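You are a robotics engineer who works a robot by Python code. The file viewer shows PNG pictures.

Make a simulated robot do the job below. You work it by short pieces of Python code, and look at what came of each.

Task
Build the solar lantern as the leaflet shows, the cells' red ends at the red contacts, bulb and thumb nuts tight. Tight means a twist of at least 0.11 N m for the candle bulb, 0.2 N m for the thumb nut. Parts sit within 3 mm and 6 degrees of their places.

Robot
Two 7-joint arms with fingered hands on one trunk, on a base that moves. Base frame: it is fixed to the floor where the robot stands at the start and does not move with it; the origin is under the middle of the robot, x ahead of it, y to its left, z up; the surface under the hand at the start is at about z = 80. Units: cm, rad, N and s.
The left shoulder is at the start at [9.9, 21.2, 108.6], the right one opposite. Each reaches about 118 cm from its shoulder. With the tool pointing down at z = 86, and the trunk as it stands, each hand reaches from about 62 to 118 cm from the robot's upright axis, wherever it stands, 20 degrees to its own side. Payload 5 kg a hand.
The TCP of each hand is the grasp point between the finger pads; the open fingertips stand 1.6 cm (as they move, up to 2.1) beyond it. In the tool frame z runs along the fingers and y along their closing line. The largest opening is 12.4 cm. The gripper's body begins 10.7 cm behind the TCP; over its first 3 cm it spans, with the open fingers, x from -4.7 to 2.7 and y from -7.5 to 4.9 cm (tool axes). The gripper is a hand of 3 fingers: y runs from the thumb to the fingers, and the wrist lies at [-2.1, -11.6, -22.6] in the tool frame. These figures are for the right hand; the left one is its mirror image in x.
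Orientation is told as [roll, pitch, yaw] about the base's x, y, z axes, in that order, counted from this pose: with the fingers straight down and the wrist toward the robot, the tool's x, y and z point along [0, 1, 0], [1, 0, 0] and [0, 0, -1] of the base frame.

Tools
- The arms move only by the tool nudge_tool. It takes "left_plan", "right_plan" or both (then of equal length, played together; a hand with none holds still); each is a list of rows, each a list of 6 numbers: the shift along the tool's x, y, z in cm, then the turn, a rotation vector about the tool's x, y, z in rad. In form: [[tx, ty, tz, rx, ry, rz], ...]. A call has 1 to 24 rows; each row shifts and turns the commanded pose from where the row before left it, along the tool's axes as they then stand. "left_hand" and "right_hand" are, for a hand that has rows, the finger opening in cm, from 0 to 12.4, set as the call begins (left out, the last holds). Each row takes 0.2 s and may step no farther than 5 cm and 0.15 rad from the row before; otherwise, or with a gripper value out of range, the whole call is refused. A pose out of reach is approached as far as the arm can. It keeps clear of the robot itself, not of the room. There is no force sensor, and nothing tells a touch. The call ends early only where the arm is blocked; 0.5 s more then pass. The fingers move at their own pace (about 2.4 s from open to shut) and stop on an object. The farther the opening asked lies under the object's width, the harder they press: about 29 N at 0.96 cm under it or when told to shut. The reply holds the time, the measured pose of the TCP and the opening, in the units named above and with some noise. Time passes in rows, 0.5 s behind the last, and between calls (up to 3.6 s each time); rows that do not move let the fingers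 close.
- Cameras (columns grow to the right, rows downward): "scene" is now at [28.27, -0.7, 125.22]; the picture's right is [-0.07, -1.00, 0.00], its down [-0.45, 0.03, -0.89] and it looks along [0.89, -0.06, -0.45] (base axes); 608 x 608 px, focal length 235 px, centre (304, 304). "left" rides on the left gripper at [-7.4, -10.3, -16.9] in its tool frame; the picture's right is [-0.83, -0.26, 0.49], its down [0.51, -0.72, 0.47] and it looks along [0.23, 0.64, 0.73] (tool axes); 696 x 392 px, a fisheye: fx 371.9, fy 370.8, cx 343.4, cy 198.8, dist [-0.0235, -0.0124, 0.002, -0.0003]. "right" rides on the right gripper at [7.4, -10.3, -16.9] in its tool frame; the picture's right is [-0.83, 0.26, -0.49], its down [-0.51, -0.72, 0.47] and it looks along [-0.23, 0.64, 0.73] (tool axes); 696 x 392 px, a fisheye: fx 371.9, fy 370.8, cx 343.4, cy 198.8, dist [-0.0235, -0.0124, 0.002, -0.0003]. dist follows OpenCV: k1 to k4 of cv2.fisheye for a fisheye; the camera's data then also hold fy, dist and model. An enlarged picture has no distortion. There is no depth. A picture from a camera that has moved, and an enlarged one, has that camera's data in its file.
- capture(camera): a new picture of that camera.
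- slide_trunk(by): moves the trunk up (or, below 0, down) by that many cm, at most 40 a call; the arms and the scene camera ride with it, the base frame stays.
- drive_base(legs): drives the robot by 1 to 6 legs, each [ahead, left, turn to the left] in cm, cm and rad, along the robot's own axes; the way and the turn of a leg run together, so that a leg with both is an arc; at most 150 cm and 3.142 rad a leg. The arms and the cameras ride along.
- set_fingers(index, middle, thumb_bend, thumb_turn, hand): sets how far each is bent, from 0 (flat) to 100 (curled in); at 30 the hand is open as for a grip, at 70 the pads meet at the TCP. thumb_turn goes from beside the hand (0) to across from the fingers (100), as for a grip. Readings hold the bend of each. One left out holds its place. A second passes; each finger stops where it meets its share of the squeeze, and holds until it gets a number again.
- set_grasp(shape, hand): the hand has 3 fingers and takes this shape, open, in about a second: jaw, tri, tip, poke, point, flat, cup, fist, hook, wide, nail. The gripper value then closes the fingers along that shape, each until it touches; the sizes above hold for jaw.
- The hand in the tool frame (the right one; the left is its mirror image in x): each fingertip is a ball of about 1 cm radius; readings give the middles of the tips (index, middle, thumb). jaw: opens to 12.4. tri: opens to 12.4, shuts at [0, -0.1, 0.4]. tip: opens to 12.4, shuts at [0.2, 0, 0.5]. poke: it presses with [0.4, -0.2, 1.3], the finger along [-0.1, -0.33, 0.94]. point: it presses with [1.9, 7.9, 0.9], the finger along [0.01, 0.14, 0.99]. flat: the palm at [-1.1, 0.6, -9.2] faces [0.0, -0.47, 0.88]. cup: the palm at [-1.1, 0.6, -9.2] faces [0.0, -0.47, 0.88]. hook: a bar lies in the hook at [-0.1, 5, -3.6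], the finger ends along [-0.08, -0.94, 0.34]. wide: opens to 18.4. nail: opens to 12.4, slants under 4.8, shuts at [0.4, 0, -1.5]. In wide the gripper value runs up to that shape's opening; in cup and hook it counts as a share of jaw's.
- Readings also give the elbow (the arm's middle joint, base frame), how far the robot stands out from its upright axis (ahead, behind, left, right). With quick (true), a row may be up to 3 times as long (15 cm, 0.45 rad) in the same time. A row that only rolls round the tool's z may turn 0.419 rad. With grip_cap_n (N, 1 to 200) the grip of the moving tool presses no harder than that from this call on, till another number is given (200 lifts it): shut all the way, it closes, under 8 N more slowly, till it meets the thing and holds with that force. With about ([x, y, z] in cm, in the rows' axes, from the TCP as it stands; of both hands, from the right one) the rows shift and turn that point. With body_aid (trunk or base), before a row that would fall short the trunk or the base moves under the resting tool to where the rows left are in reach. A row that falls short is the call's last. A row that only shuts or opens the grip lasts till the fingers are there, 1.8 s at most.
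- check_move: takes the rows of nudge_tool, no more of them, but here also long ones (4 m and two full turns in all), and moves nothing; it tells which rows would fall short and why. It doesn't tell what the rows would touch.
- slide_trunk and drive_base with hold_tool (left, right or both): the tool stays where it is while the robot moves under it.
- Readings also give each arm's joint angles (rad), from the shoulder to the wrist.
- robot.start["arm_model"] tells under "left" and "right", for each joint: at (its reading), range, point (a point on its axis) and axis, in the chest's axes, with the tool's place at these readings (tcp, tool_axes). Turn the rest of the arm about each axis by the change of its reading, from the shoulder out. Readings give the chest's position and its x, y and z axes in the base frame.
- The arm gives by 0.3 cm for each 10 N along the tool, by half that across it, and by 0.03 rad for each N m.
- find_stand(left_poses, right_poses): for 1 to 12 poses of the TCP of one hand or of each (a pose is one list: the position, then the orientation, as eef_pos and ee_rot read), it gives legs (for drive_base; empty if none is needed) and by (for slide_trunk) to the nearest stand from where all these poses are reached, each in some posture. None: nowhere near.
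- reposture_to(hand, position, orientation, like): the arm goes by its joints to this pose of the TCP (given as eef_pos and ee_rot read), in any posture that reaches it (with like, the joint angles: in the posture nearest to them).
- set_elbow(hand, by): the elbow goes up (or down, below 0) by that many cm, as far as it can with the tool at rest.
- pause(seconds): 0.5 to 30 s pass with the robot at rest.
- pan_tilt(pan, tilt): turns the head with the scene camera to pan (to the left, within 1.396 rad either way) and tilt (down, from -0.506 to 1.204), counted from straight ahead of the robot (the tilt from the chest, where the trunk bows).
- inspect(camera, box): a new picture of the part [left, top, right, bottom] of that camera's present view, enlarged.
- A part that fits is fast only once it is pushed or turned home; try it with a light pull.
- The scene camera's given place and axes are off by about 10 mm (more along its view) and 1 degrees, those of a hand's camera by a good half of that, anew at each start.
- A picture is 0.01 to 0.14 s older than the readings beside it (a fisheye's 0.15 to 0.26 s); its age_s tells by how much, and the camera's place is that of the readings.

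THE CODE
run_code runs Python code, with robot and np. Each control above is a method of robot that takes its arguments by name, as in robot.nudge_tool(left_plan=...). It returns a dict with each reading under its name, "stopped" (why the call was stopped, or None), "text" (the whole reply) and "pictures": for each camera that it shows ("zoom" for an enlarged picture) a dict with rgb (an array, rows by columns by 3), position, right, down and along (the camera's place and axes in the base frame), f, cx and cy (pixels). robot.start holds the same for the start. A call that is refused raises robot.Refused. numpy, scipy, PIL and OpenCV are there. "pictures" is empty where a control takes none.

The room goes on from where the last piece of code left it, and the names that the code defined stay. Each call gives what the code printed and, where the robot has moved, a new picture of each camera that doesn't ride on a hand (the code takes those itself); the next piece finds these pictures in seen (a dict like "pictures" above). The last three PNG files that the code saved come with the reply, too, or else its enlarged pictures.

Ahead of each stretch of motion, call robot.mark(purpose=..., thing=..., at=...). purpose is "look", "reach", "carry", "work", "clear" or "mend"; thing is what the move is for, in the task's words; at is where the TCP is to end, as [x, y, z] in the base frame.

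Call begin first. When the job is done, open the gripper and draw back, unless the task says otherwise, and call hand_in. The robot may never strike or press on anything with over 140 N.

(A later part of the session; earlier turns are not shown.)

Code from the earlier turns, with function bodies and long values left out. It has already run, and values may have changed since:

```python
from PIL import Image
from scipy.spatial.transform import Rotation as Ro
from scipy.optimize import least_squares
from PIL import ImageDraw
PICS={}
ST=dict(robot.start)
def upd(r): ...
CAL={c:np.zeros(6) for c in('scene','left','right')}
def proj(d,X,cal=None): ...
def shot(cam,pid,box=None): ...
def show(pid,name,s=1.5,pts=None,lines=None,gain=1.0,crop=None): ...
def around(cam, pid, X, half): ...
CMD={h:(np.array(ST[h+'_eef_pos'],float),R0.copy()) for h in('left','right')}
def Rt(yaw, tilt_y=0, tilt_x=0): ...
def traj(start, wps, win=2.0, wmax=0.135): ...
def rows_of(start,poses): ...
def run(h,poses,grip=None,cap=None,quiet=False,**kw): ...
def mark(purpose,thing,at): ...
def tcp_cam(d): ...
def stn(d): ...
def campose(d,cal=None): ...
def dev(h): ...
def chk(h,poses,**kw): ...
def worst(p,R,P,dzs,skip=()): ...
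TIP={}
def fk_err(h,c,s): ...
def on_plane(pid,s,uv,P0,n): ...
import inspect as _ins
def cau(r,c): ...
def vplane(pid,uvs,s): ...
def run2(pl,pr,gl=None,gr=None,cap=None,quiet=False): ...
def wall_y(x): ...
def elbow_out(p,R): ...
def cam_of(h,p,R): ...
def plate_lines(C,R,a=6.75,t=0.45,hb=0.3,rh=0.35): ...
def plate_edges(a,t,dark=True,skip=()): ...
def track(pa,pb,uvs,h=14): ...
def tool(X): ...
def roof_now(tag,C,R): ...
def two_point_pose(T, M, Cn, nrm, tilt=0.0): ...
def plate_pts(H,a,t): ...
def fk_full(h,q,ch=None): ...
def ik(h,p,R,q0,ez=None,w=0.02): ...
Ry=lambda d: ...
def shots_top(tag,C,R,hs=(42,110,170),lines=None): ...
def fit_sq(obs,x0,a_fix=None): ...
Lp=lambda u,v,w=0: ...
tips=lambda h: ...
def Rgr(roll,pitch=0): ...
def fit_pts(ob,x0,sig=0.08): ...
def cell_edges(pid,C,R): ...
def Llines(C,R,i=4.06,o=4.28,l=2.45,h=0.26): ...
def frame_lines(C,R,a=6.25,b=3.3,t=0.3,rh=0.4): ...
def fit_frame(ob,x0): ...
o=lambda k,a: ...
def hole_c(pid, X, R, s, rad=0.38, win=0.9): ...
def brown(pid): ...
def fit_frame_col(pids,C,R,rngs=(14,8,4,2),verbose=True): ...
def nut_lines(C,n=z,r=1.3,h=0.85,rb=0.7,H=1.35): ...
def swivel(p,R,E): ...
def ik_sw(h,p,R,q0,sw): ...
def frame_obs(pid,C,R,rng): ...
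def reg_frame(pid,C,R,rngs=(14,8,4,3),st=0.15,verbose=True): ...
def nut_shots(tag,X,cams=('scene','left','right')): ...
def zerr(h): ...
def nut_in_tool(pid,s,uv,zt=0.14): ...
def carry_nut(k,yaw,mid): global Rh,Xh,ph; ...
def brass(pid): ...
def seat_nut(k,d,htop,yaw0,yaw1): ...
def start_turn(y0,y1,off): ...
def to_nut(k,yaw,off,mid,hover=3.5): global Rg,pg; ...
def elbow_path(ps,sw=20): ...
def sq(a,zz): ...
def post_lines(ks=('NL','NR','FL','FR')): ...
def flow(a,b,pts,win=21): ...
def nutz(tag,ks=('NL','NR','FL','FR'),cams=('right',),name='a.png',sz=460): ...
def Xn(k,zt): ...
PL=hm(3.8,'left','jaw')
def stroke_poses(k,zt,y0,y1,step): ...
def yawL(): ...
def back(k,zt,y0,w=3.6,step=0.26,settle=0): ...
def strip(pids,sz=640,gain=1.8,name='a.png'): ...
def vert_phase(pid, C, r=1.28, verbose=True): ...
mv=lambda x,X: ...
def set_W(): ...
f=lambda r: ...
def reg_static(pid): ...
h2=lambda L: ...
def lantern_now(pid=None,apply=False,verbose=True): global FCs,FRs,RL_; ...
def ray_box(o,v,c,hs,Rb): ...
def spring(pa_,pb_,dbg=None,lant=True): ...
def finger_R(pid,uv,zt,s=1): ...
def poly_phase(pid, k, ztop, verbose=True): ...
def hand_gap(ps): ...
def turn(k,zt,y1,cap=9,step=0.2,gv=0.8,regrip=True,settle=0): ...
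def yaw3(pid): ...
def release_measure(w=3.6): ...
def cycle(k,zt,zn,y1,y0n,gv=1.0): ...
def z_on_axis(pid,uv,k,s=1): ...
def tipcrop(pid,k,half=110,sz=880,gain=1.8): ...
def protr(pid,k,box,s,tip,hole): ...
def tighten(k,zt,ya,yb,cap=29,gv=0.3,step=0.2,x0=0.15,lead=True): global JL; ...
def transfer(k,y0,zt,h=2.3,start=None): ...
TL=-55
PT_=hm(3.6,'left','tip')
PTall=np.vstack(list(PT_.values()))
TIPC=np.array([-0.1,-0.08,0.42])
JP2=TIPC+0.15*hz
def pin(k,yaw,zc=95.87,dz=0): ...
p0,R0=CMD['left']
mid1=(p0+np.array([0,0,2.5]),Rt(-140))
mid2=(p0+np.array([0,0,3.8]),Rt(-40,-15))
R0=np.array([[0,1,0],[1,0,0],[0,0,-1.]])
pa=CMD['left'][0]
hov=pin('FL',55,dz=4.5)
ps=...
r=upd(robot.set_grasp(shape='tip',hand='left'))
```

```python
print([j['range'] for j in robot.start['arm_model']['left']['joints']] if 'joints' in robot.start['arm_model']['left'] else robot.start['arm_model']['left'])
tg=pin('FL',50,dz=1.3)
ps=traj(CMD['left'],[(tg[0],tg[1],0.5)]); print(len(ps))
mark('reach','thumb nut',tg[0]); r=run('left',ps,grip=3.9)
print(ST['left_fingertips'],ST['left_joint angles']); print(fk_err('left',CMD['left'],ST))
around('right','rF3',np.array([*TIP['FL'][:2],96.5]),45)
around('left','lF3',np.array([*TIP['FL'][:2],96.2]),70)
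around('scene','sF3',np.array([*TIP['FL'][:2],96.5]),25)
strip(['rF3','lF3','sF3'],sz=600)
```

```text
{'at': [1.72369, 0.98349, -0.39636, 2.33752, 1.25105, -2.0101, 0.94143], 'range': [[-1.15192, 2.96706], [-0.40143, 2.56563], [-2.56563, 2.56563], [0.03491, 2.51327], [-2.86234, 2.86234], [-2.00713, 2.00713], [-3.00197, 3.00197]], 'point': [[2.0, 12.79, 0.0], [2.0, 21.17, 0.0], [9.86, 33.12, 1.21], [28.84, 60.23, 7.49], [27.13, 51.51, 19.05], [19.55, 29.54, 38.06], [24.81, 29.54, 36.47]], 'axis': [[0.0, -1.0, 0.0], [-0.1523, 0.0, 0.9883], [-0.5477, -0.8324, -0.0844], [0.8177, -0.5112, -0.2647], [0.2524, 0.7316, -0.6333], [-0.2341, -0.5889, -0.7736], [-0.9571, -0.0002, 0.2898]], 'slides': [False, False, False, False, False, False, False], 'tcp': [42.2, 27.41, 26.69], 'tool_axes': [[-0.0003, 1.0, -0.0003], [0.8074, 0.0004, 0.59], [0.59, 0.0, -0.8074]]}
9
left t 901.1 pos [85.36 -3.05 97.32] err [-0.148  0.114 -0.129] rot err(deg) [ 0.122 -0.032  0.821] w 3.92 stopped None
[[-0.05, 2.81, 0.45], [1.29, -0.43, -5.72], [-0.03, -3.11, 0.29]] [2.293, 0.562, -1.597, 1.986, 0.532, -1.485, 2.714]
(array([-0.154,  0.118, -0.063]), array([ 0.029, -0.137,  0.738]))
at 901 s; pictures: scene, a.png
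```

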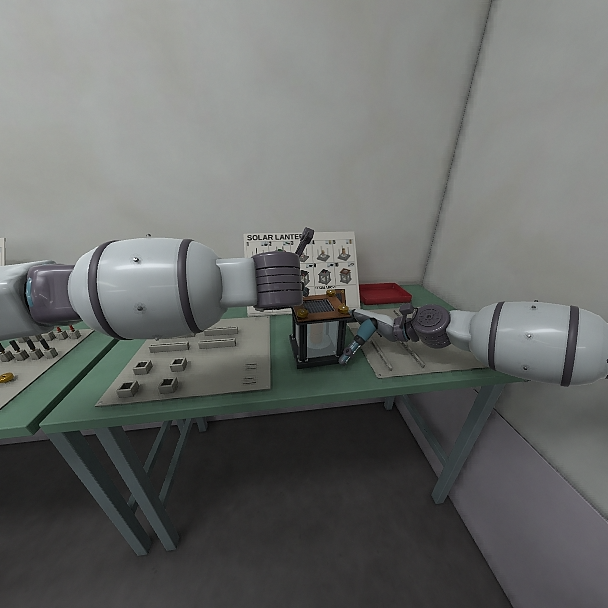

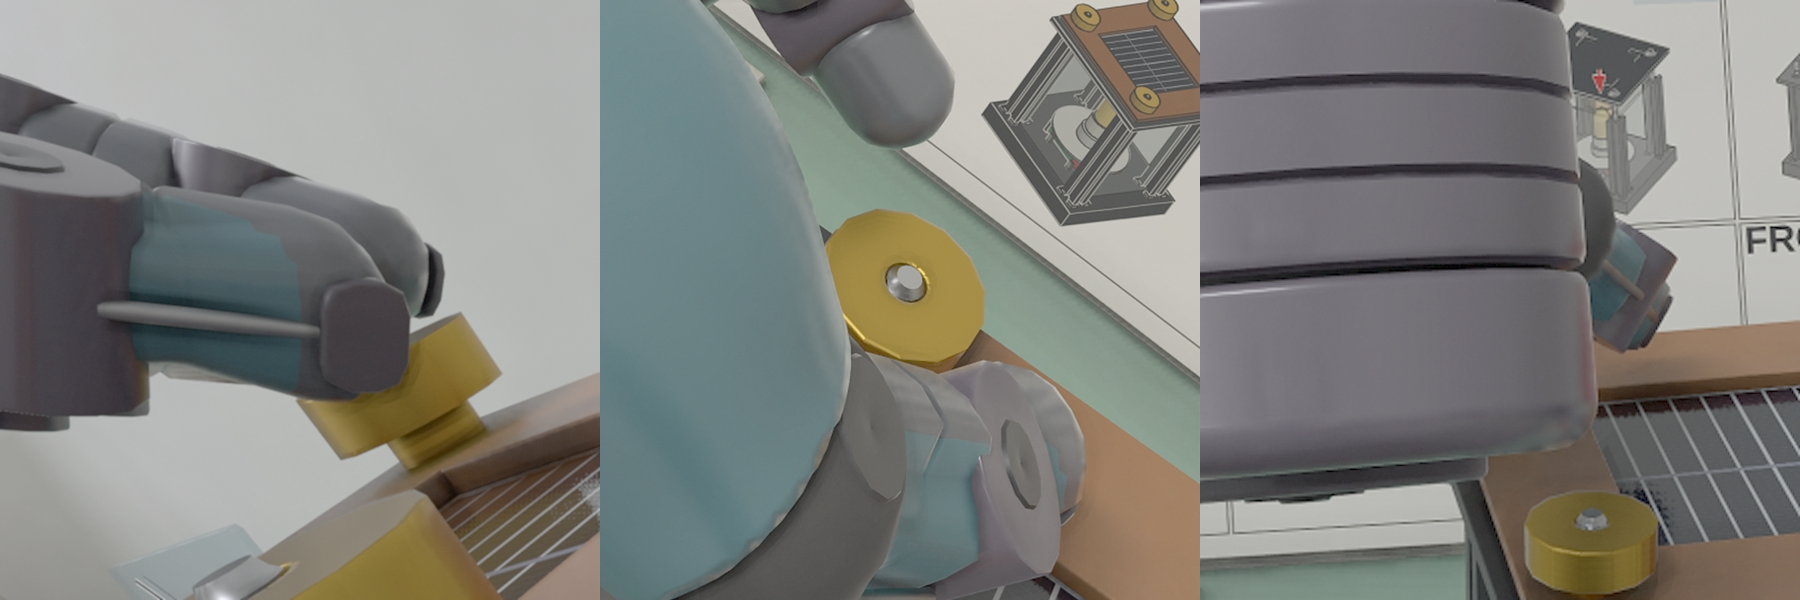

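```python
d=PICS['lF3']; print(d['rgb'].shape, d['f'])
show('lF3') if False else None
im=Image.fromarray(d['rgb']); W_=im.size[0]
im.resize((1000,1000),Image.BICUBIC).save('a.png')
Image.fromarray((255*(PICS['rF3']['rgb']/255.)**(1/1.8)).astype(np.uint8)).resize((1000,1000),Image.BICUBIC).save('b.png')
```

```text
(696, 696, 3) 1676.9
at 901 s; pictures: a.png, b.png
```

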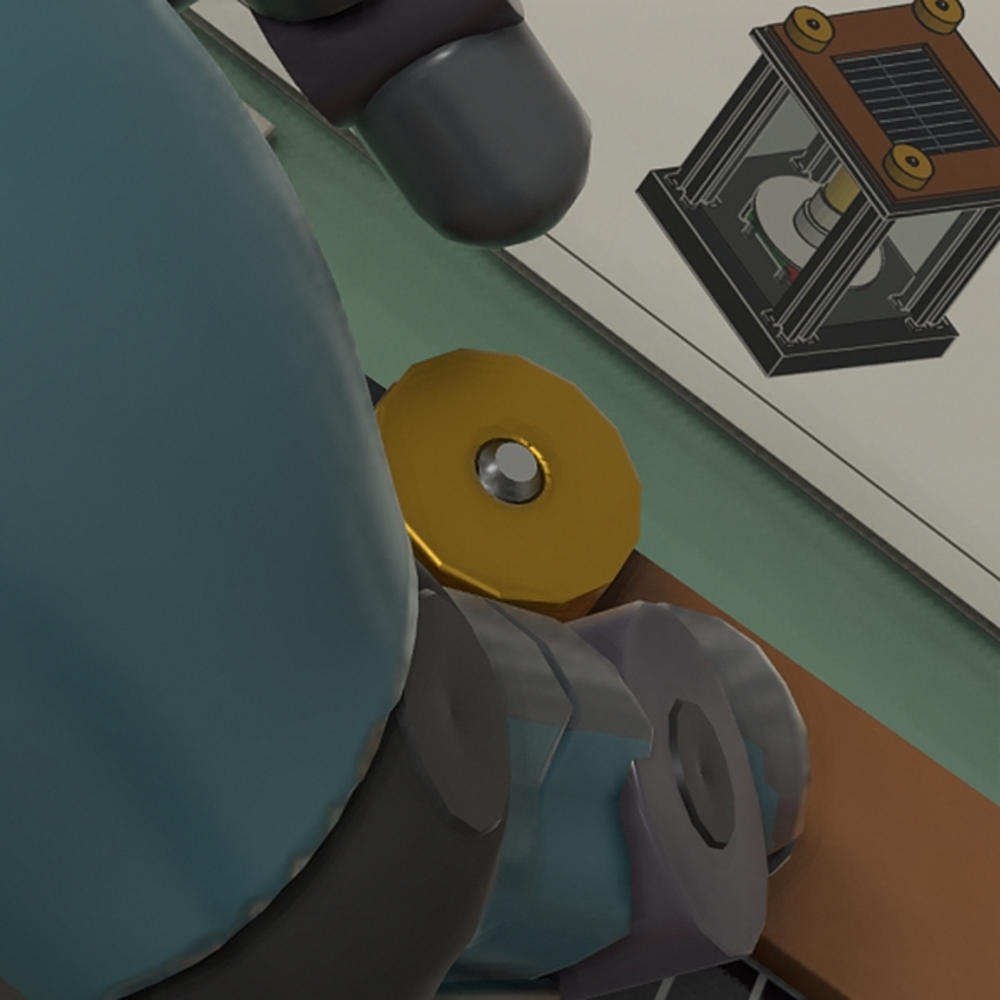

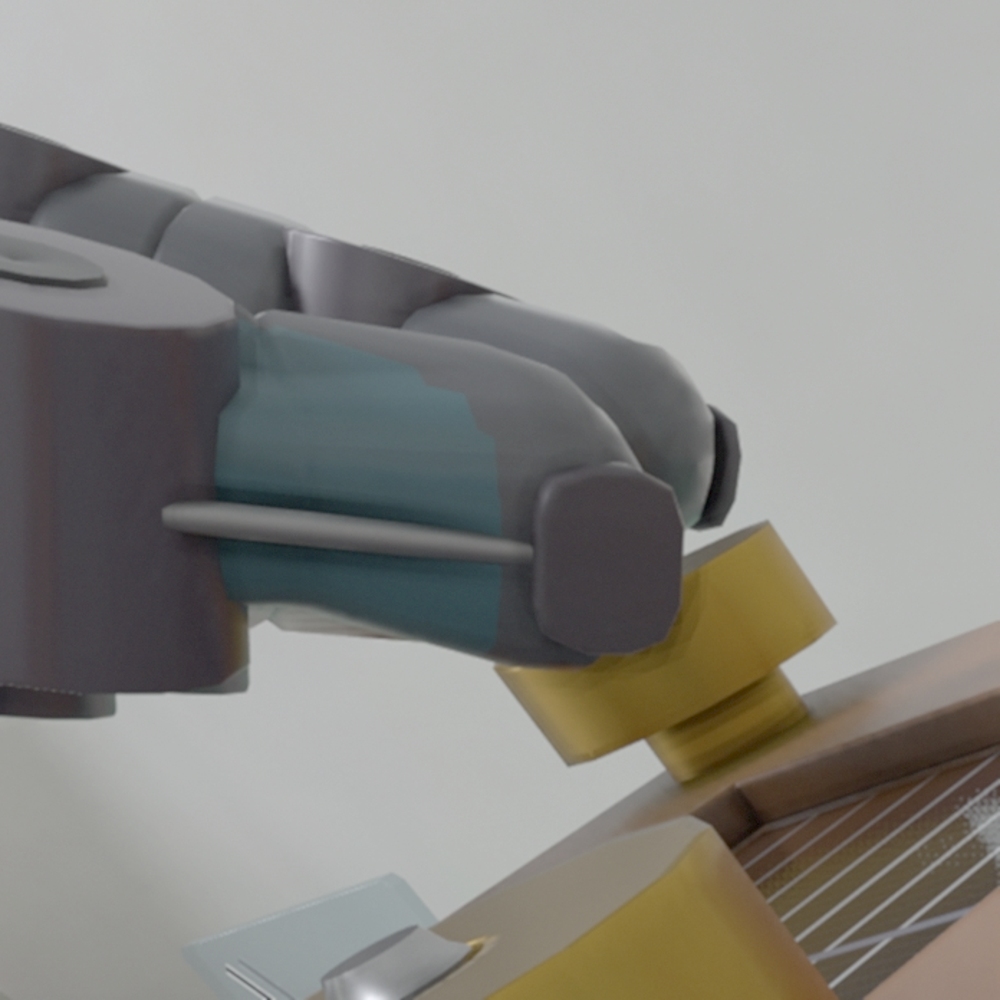

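```python
def rel_nut(pid,uv_tip,verts=None,sz=1000,ztcp=None):
    d=PICS[pid]; key=stn(d); sv=CAL.pop(key,None); p,R=tcp_cam(d); s=sz/d['rgb'].shape[1]
    out={}
    dzrel=96.26-(d['st']['left_eef_pos'][2] if ztcp is None else ztcp)
    X=on_plane(pid,s,uv_tip,p+np.array([0,0,dzrel]),np.array([0,0,1.])); out['tip']=X-p
    if verts is not None:
        V=np.array([on_plane(pid,s,v,p+np.array([0,0,dzrel-0.17]),np.array([0,0,1.])) for v in verts])-p
        q=least_squares(lambda x:np.linalg.norm(V[:,:2]-x[:2],axis=1)-x[2],[*out['tip'][:2],1.28]); out['circ']=q.x; out['res']=q.fun
        out['ang']=np.degrees(np.arctan2(V[:,1]-q.x[1],V[:,0]-q.x[0]))
    if sv is not None: CAL[key]=sv
    t=np.array(d['st']['left_fingertips']); out['i']=R@t[0]; out['t']=R@t[2]; out['JP2']=R@JP2; out['hy']=R[:,1]; out['hz']=np.r_[R[:2,2]/np.linalg.norm(R[:2,2]),0]
    e=out['tip']-R@JP2; out['off_y_z']=np.array([e@out['hy'],e@out['hz']]); out['off_xy']=e[:2]
    return out
o=rel_nut('lF3',(517,461),[(463,349),(518,355),(571,382),(617,431),(641,486),(638,543),(606,587),(553,604),(413,365),(380,403)])
for k,v in o.items(): print(k,np.round(v,3))
print(dev('left'))
# right camera: heights of the fingertips
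t=tips('left'); print(t)
```

```text
tip [ 0.219 -0.252 -1.06 ]
circ [ 0.219 -0.254  1.297]
res [-0.004  0.004  0.002 -0.008  0.002  0.002  0.007 -0.007 -0.001  0.003]
ang [  55.757   31.063    6.472  -21.144  -47.031  -74.211 -101.513 -127.27    81.537  107.362]
i [ 2.086  1.925 -0.212]
t [-1.77  -2.57  -0.146]
JP2 [ 0.144 -0.221 -0.159]
hy [0.633 0.774 0.001]
hz [ 0.775 -0.632  0.   ]
off_y_z [0.022 0.077]
off_xy [ 0.075 -0.031]
  dev left [85.429 -2.928 97.332] off [-0.079  0.235 -0.117] [-0.008 -0.14   0.759]
(array([-0.079,  0.235, -0.117]), array([-0.008, -0.14 ,  0.759]))
{'i': array([87.619, -1.266, 97.232]), 'm': array([81.076, -0.006, 99.673]), 't': array([83.704, -5.71 , 97.307])}
at 901 s; pictures: none, as the robot has not moved
```

```python
DEVP=np.array([-0.175,0.33,-0.12])
tg=pin('FL',50,dz=0)
ps=traj(CMD['left'],[(tg[0],tg[1],0.6)],win=1.5); print(len(ps))
mark('reach','thumb nut',tg[0]); r=run('left',ps)
print(ST['left_fingertips']); print(fk_err('left',CMD['left'],ST))
around('right','rF4',np.array([*TIP['FL'][:2],95.6]),35)
around('left','lF4',np.array([*TIP['FL'][:2],96.2]),70)
strip(['rF4','lF4'],sz=900)
```

```text
4
left t 902.4 pos [85.39 -2.92 96.  ] err [-0.193  0.274 -0.149] rot err(deg) [ 0.122 -0.032  0.707] w 3.89 stopped None
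[[-0.05, 2.81, 0.45], [1.29, -0.43, -5.72], [-0.03, -3.11, 0.29]]
(array([-0.172,  0.21 , -0.185]), array([ 0.09 , -0.096,  0.858]))
at 902 s; pictures: scene, a.png
```

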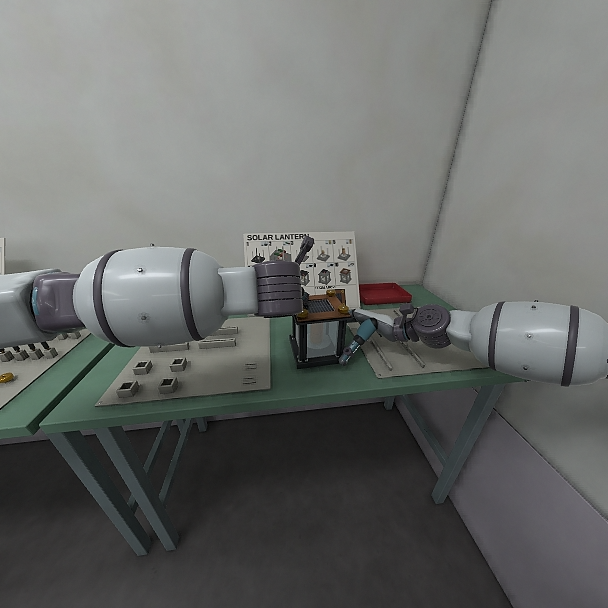

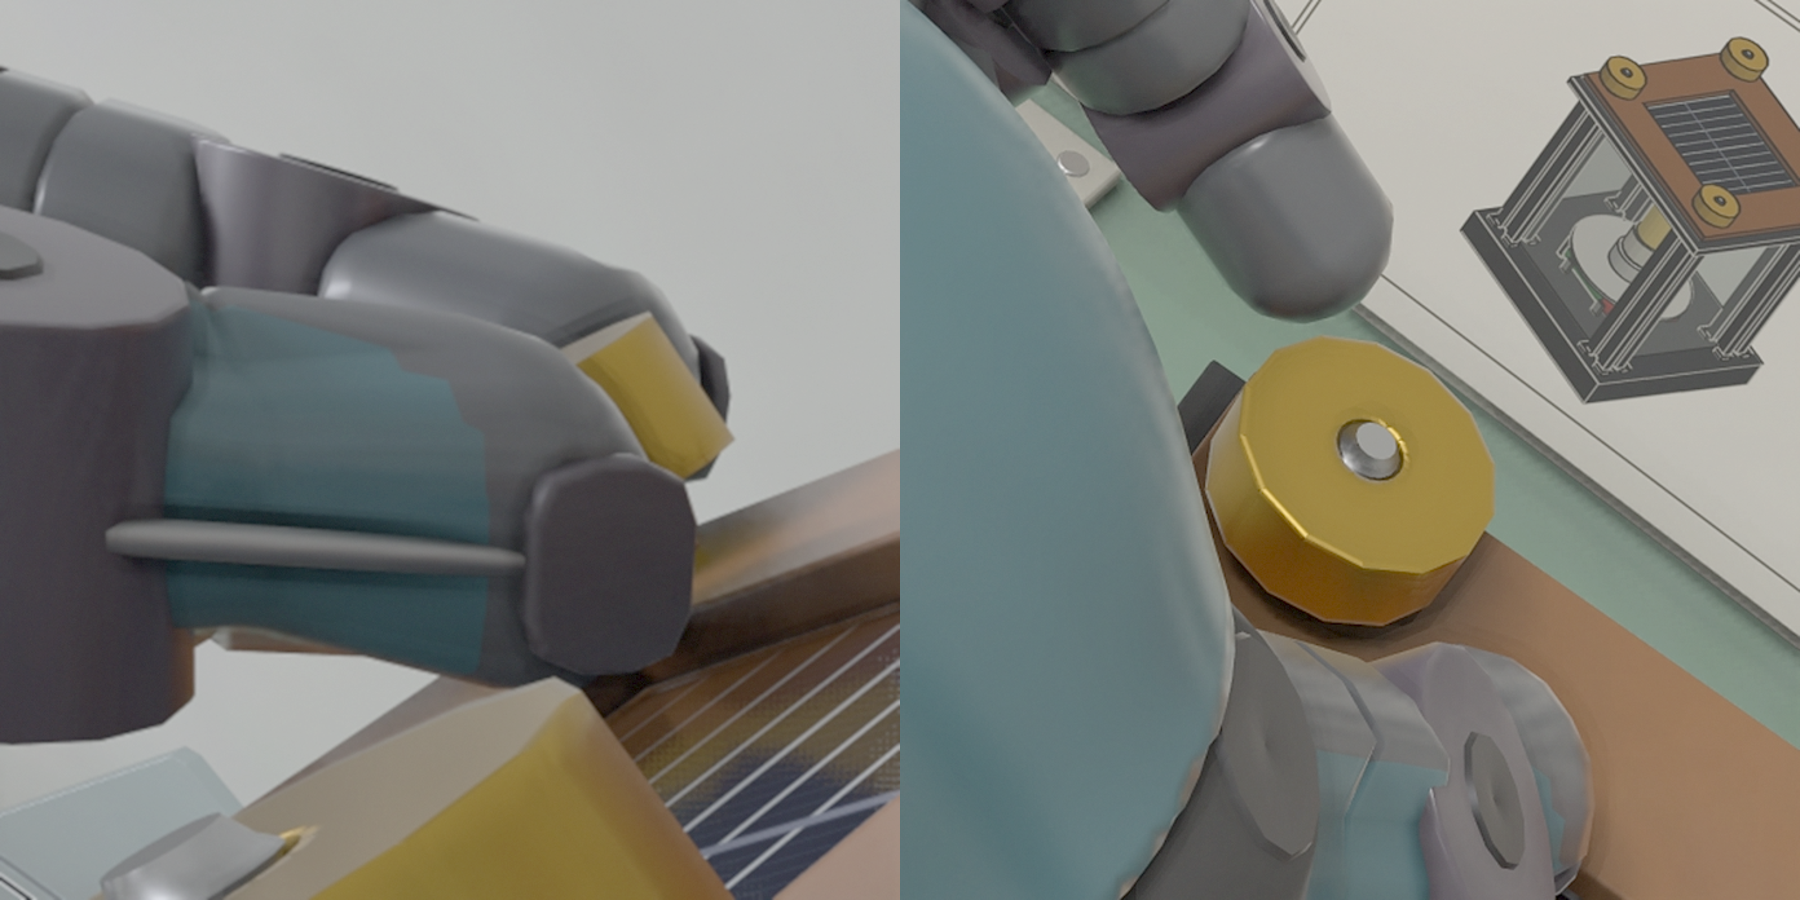

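```python
def pstroke(k,y0,y1,step=0.12,dz=0):
    n=int(np.ceil(np.radians(abs(y1-y0))/step))+1; w=np.ones(n); w[0]=0.5; w[-1]=0.6
    return [pin(k,y,dz=dz) for y in y0+(y1-y0)*np.cumsum(w)/w.sum()]
def yawerr(st=None,c=None):
    st=ST if st is None else st; c=CMD['left'] if c is None else c
    e1=fk_err('left',c,st)[1][2]
    Rm=Ro.from_euler('xyz',st['left_ee_rot']).as_matrix()@R0
    e3=np.degrees(Ro.from_matrix(Rm@c[1].T).as_rotvec())[2]
    return np.array([e1,e3])
print('free',yawerr(),yawerr(PICS['lF4']['st']))
mark('work','thumb nut',pin('FL',0)[0])
r=run('left',[CMD['left']],grip=0.5,cap=25); print(ST['left_fingertips'],yawerr())
around('left','lF5',np.array([*TIP['FL'][:2],96.2]),70)
around('right','rF5',np.array([*TIP['FL'][:2],95.6]),35)
strip(['rF5','lF5'],sz=900)
```

```text
free [0.858 0.707] [0.858 0.707]
left t 903.9 pos [85.25 -3.21 96.21] err [-0.333 -0.016  0.061] rot err(deg) [-0.105 -0.216  0.649] w 1.11 stopped None
[[-0.96, 0.68, 0.4], [1.31, -0.38, -6.48], [0.15, -1.22, 0.07]] [0.491 0.649]
at 904 s; pictures: scene, a.png
```

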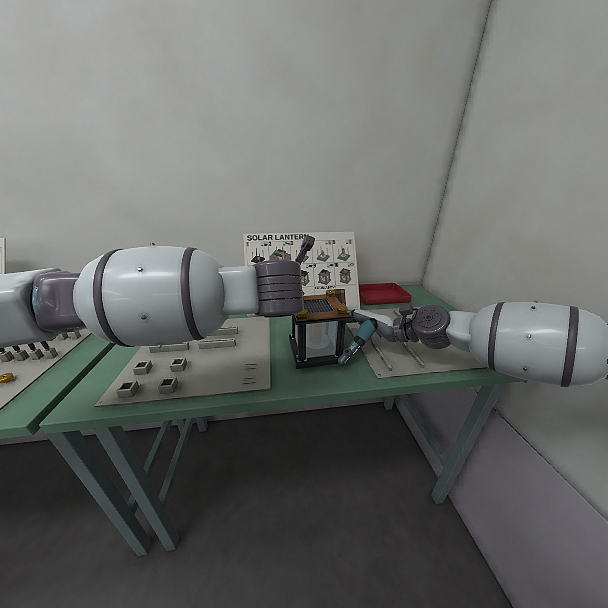

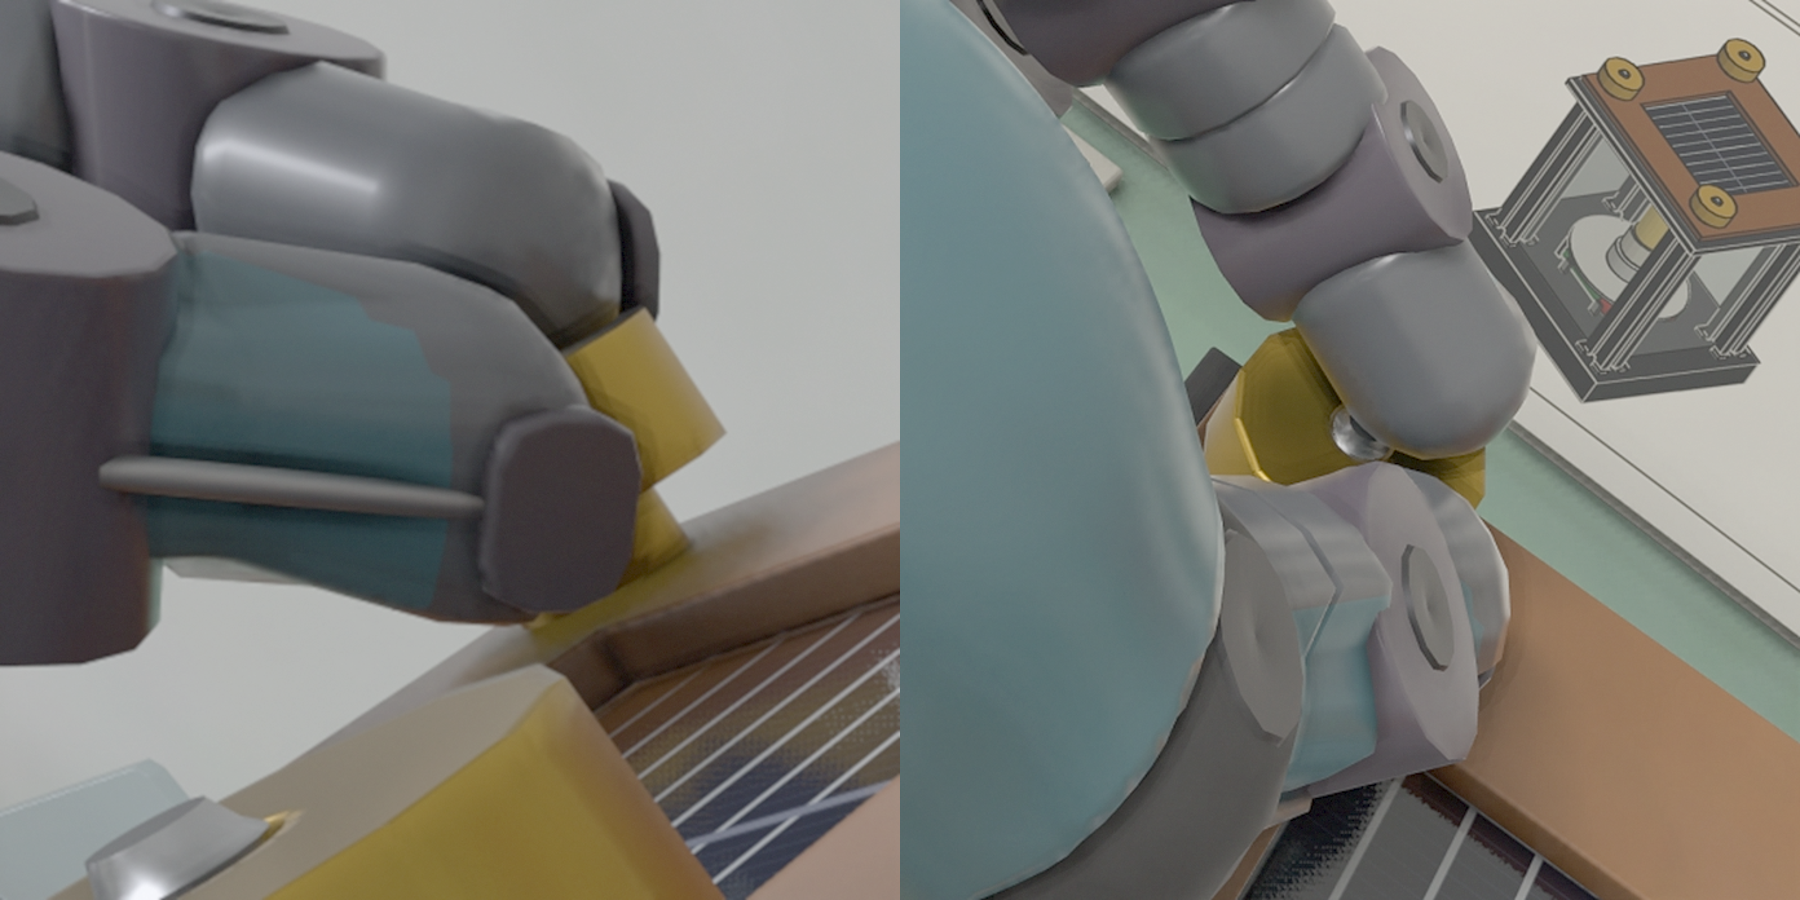

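```python
def overlay_r(pid,name,uv_anchor=None,X_anchor=None,sz=1000,k='FL'):
    d=PICS[pid]; s=sz/d['rgb'].shape[1]; st=d['st']
    Rm=Ro.from_euler('xyz',st['left_ee_rot']).as_matrix()@R0
    im=Image.fromarray((255*(d['rgb']/255.)**(1/1.8)).astype(np.uint8)).resize((sz,sz),Image.BICUBIC); dr=ImageDraw.Draw(im)
    off=np.zeros(2) if uv_anchor is None else np.array(uv_anchor)-proj(d,X_anchor)*s
    P=lambda X:proj(d,X)*s+off
    a=np.linspace(0,2*np.pi,41)
    for z,r in [(96.09,1.29),(95.18,1.29),(94.68,0.65)]:
        dr.line([tuple(x) for x in P(np.c_[TIP[k][0]+r*np.cos(a),TIP[k][1]+r*np.sin(a),z+0*a])],fill=(0,255,255))
    return im,dr,P,Rm
print(campose(PICS['rF4'])[0],PICS['rF4']['f'])
ims=[]
for pid,lp,uvt in [('rF2',None,None),('rF4','lF4',None),('rF5','lF5',None)]:
    im,dr,P,Rm=overlay_r(pid,'x',sz=900); ims.append(np.array(im))
Image.fromarray(np.hstack(ims[:2])).save('a.png')
print(rel_nut('lF4',(472,440),[(407,338),(365,353),(341,387),(340,440),(363,490),(407,540),(466,568),(525,573),(571,553),(594,513),(593,460),(570,411),(520,366),(463,340)],sz=900))
```

```text
[ 72.556 -25.118  97.582] 2393.0
{'tip': array([ 0.168, -0.175,  0.26 ]), 'circ': array([ 0.213, -0.201,  1.3  ]), 'res': array([-0.012,  0.029,  0.026, -0.001, -0.027,  0.   , -0.011,  0.002,  0.014,  0.004,  0.004,  0.011, -0.023, -0.015]), 'ang': array([  63.96 ,   87.183,  109.853,  136.116,  159.952, -173.494, -147.602, -121.692,  -96.321,  -71.297,  -44.415,  -19.865,    8.969,   36.726]), 'i': array([ 2.082,  1.929, -0.214]), 't': array([-1.765, -2.573, -0.146]), 'JP2': array([ 0.145, -0.221, -0.159]), 'hy': array([0.631, 0.776, 0.001]), 'hz': array([ 0.776, -0.631,  0.   ]), 'off_y_z': array([ 0.051, -0.01 ]), 'off_xy': array([0.024, 0.045])}
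at 904 s; pictures: a.png
```

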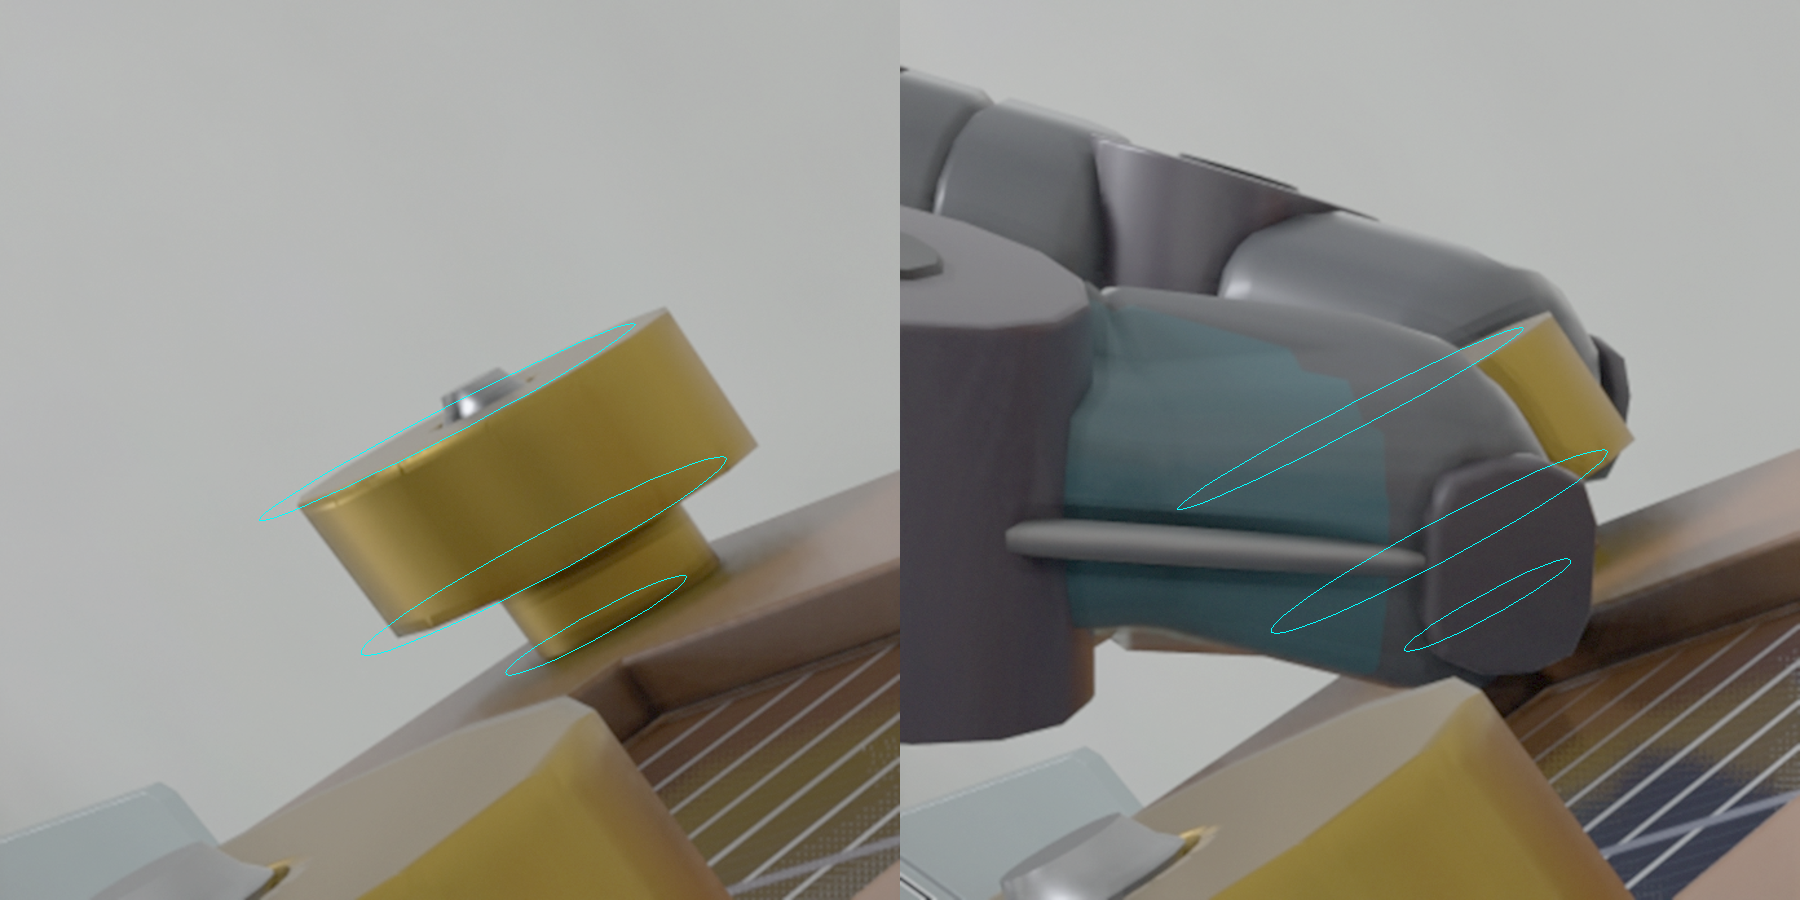

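```python
def ov(pid,off,tcp,tipsl,sz=900,k='FL'):
    d=PICS[pid]; s=sz/d['rgb'].shape[1]
    im=Image.fromarray((255*(d['rgb']/255.)**(1/1.8)).astype(np.uint8)).resize((sz,sz),Image.BICUBIC); dr=ImageDraw.Draw(im)
    P=lambda X:proj(d,X)*s+np.array(off); a=np.linspace(0,2*np.pi,41)
    for z,r in [(96.09,1.29),(95.18,1.29),(94.68,0.65)]:
        dr.line([tuple(x) for x in P(np.c_[TIP[k][0]+r*np.cos(a),TIP[k][1]+r*np.sin(a),z+0*a])],fill=(0,255,255))
    Rm=Ro.from_euler('xyz',d['st']['left_ee_rot']).as_matrix()@R0; cpos=campose(d)[0]
    for t,col in zip(tipsl,[(255,0,0),(0,255,0),(255,0,255)]):
        C=tcp+Rm@np.array(t); v=C-cpos; v/=np.linalg.norm(v); e1=np.cross(v,[0,0,1]); e1/=np.linalg.norm(e1); e2=np.cross(e1,v)
        dr.line([tuple(x) for x in P(C+np.outer(np.cos(a),e1)+np.outer(np.sin(a),e2))],fill=col); u=P(C); dr.ellipse([u[0]-3,u[1]-3,u[0]+3,u[1]+3],fill=col); print(pid,C.round(2))
    return np.array(im)
tcp4=np.array([TIP['FL'][0]-0.19,TIP['FL'][1]+0.19,96.0])
A_=ov('rF4',(27,-14),tcp4,PICS['rF4']['st']['left_fingertips'])
B_=ov('rF5',(18,-19),tcp4+[0.02,0.03,0.1],PICS['rF5']['st']['left_fingertips'])
Image.fromarray(np.hstack([A_,B_])).save('a.png')
def ovl(pid,sz=900):
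    d=PICS[pid]; key=stn(d); sv=CAL.pop(key,None); s=sz/d['rgb'].shape[1]; p,R=tcp_cam(d)
    im=Image.fromarray((255*(d['rgb']/255.)**(1/1.8)).astype(np.uint8)).resize((sz,sz),Image.BICUBIC); dr=ImageDraw.Draw(im); a=np.linspace(0,2*np.pi,41); cpos=campose(d)[0]
    for t,col in zip(d['st']['left_fingertips'],[(255,0,0),(0,255,0),(255,0,255)]):
        C=p+R@np.array(t); v=C-cpos; v/=np.linalg.norm(v); e1=np.cross(v,[0,0,1]); e1/=np.linalg.norm(e1); e2=np.cross(e1,v)
        dr.line([tuple(x) for x in proj(d,C+np.outer(np.cos(a),e1)+np.outer(np.sin(a),e2))*s],fill=col); u=proj(d,C)*s; dr.ellipse([u[0]-3,u[1]-3,u[0]+3,u[1]+3],fill=col)
    if sv is not None: CAL[key]=sv
    return np.array(im)
Image.fromarray(np.hstack([ovl('lF4'),ovl('lF5')])).save('b.png')
```

```text
rF4 [87.45 -0.97 95.79]
rF4 [80.89  0.2  98.23]
rF4 [83.59 -5.46 95.85]
rF5 [86.49 -2.9  96.66]
rF5 [80.44  0.69 98.72]
rF5 [84.58 -3.79 95.94]
at 904 s; pictures: a.png, b.png
```

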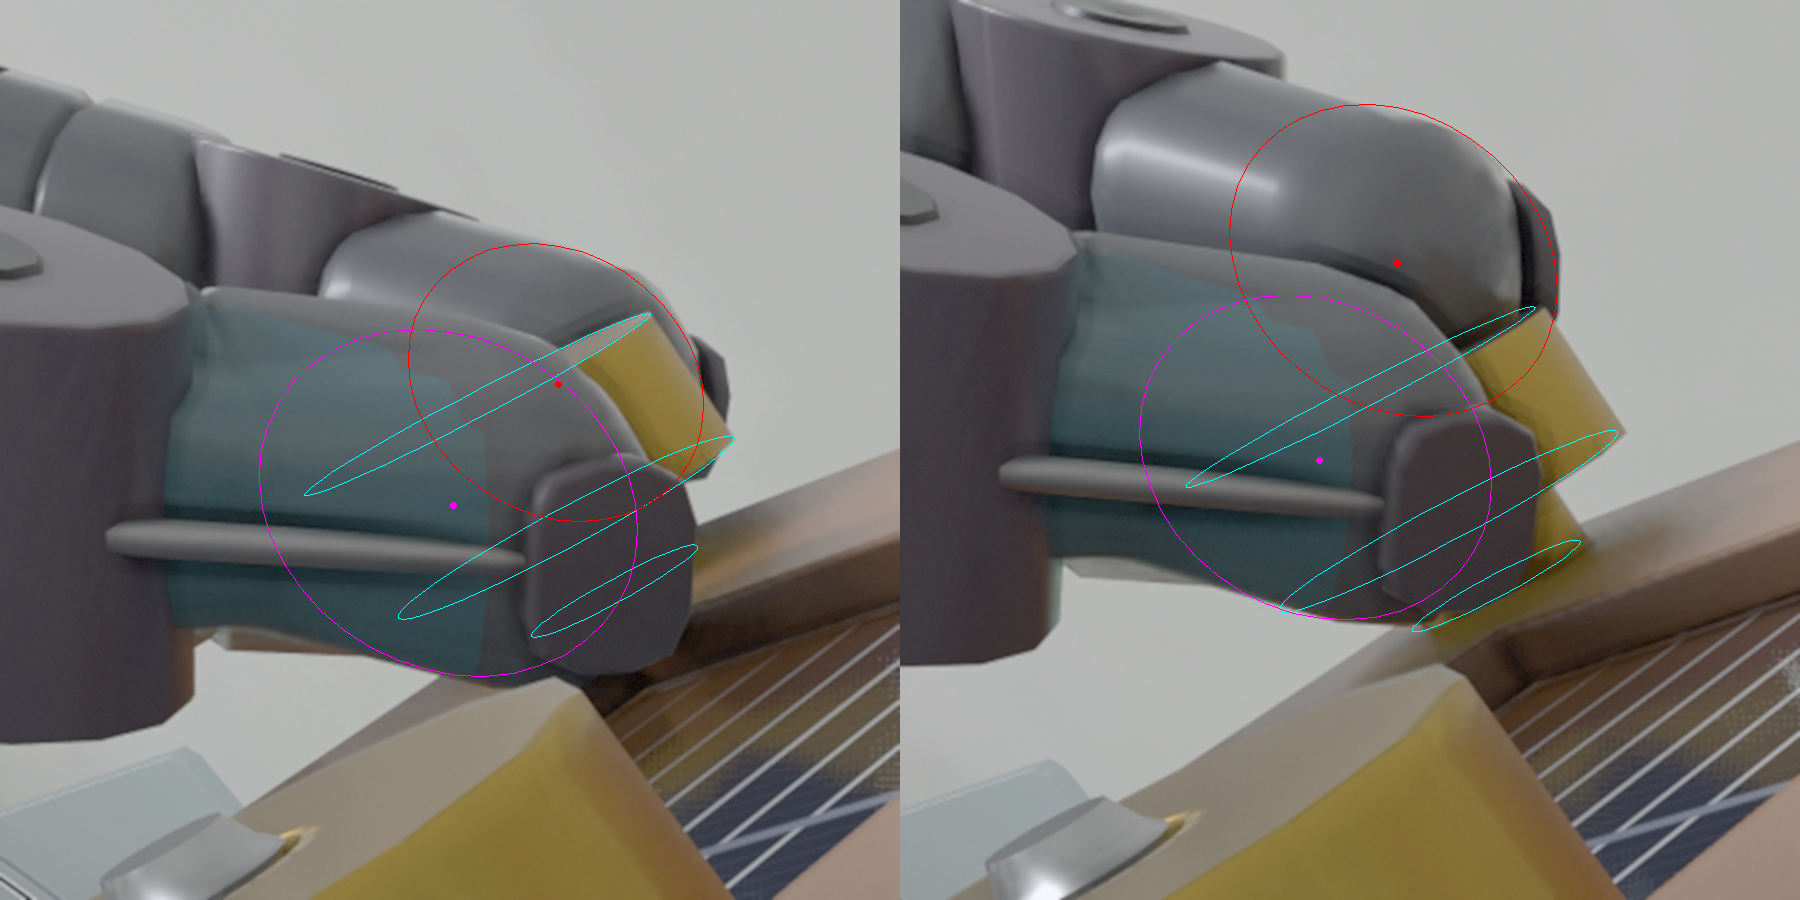

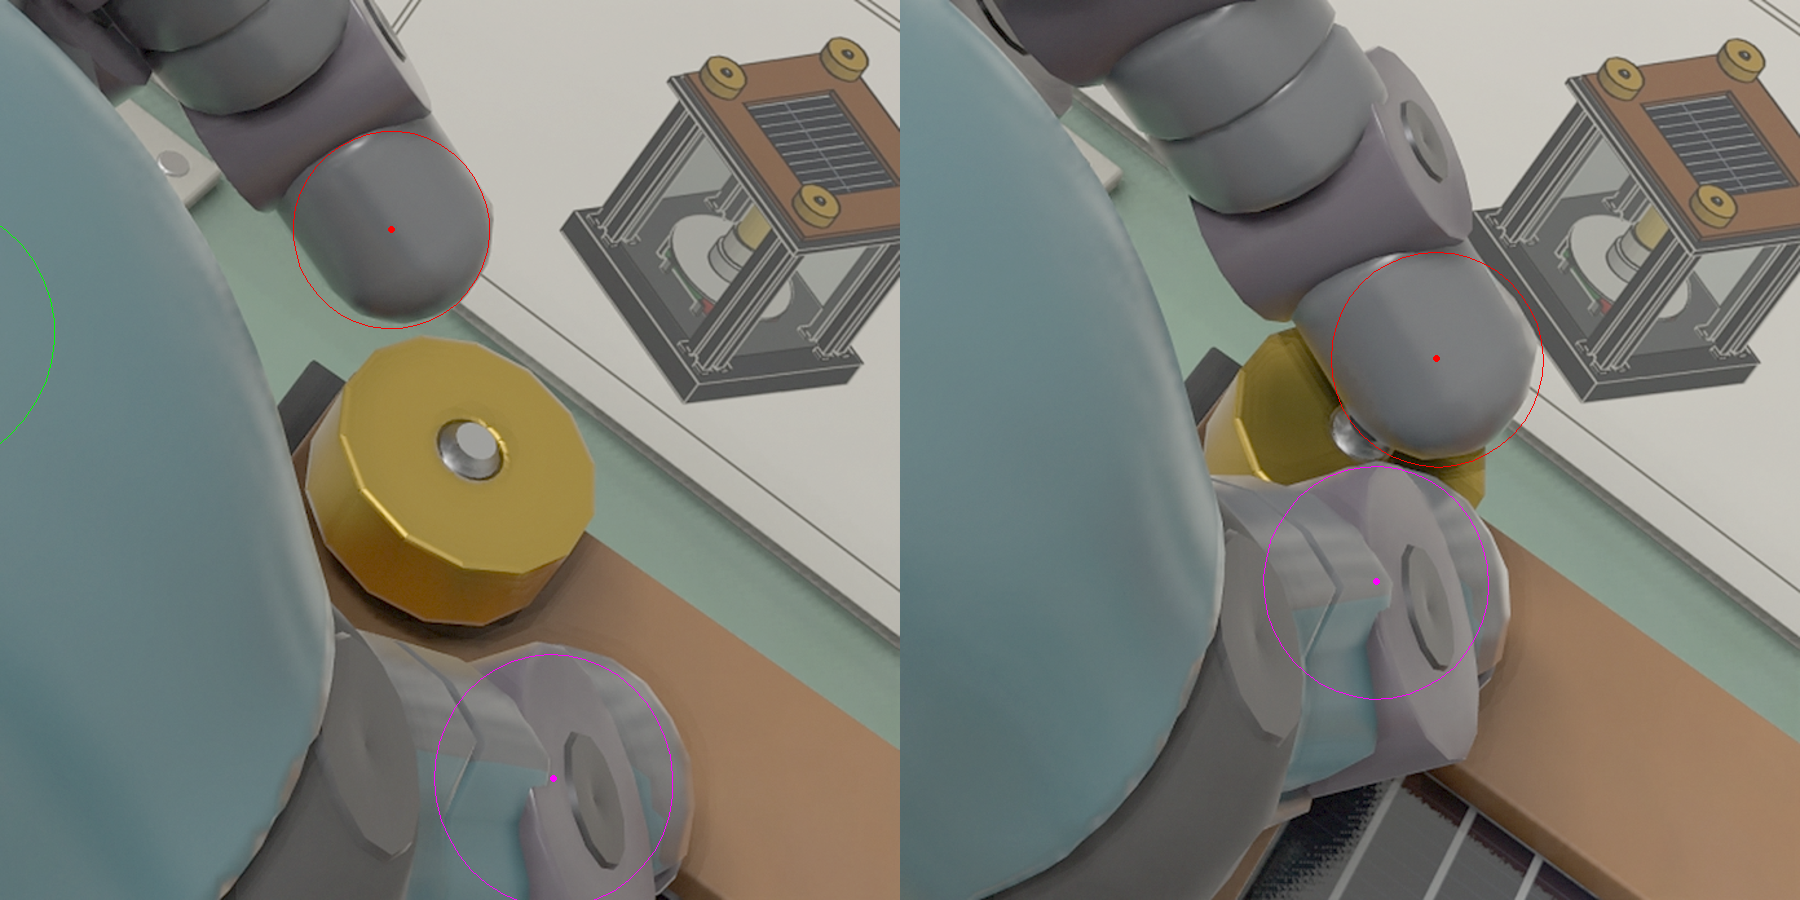

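```python
shot('right','rF6'); show('rF6','a.png',s=2,gain=1.6)
p_,R_=CMD['left']
around('right','rF7',p_+R_@np.array([1,0,-7.]),110)
show('rF7','b.png',s=1.7,gain=1.8)
for k,v in PT_.items(): print(k,v.min(0).round(1),v.max(0).round(1),len(v))
```

```text
itip [-1.2  1.8 -0.4] [0.7 3.7 1.5] 120
idist [-1.5  1.9 -2.1] [0.8 4.4 1.3] 200
iprox [ -3.    2.1 -11.2] [ 0.6  5.3 -0.4] 380
ttip [-1.1 -3.9 -0.7] [ 1.1 -1.8  1.5] 120
tdist [-1.8 -6.  -7.3] [ 2.2 -1.8  1.5] 400
tbase [ -2.8  -6.2 -13.9] [ 2.1 -1.5 -6.3] 360
mid [ -0.1  -1.4 -11. ] [ 2.6  5.1 -3. ] 340
palm [ -2.7 -12.  -16.3] [ 4.7  4.9 -9.1] 3412
cam [-10.4 -13.8 -20.8] [  1.1  -7.8 -15.2] 220
wrist [ -3.9 -17.5 -28.6] [  8.1  -5.6 -16.6] 150
at 904 s; pictures: a.png, b.png
```

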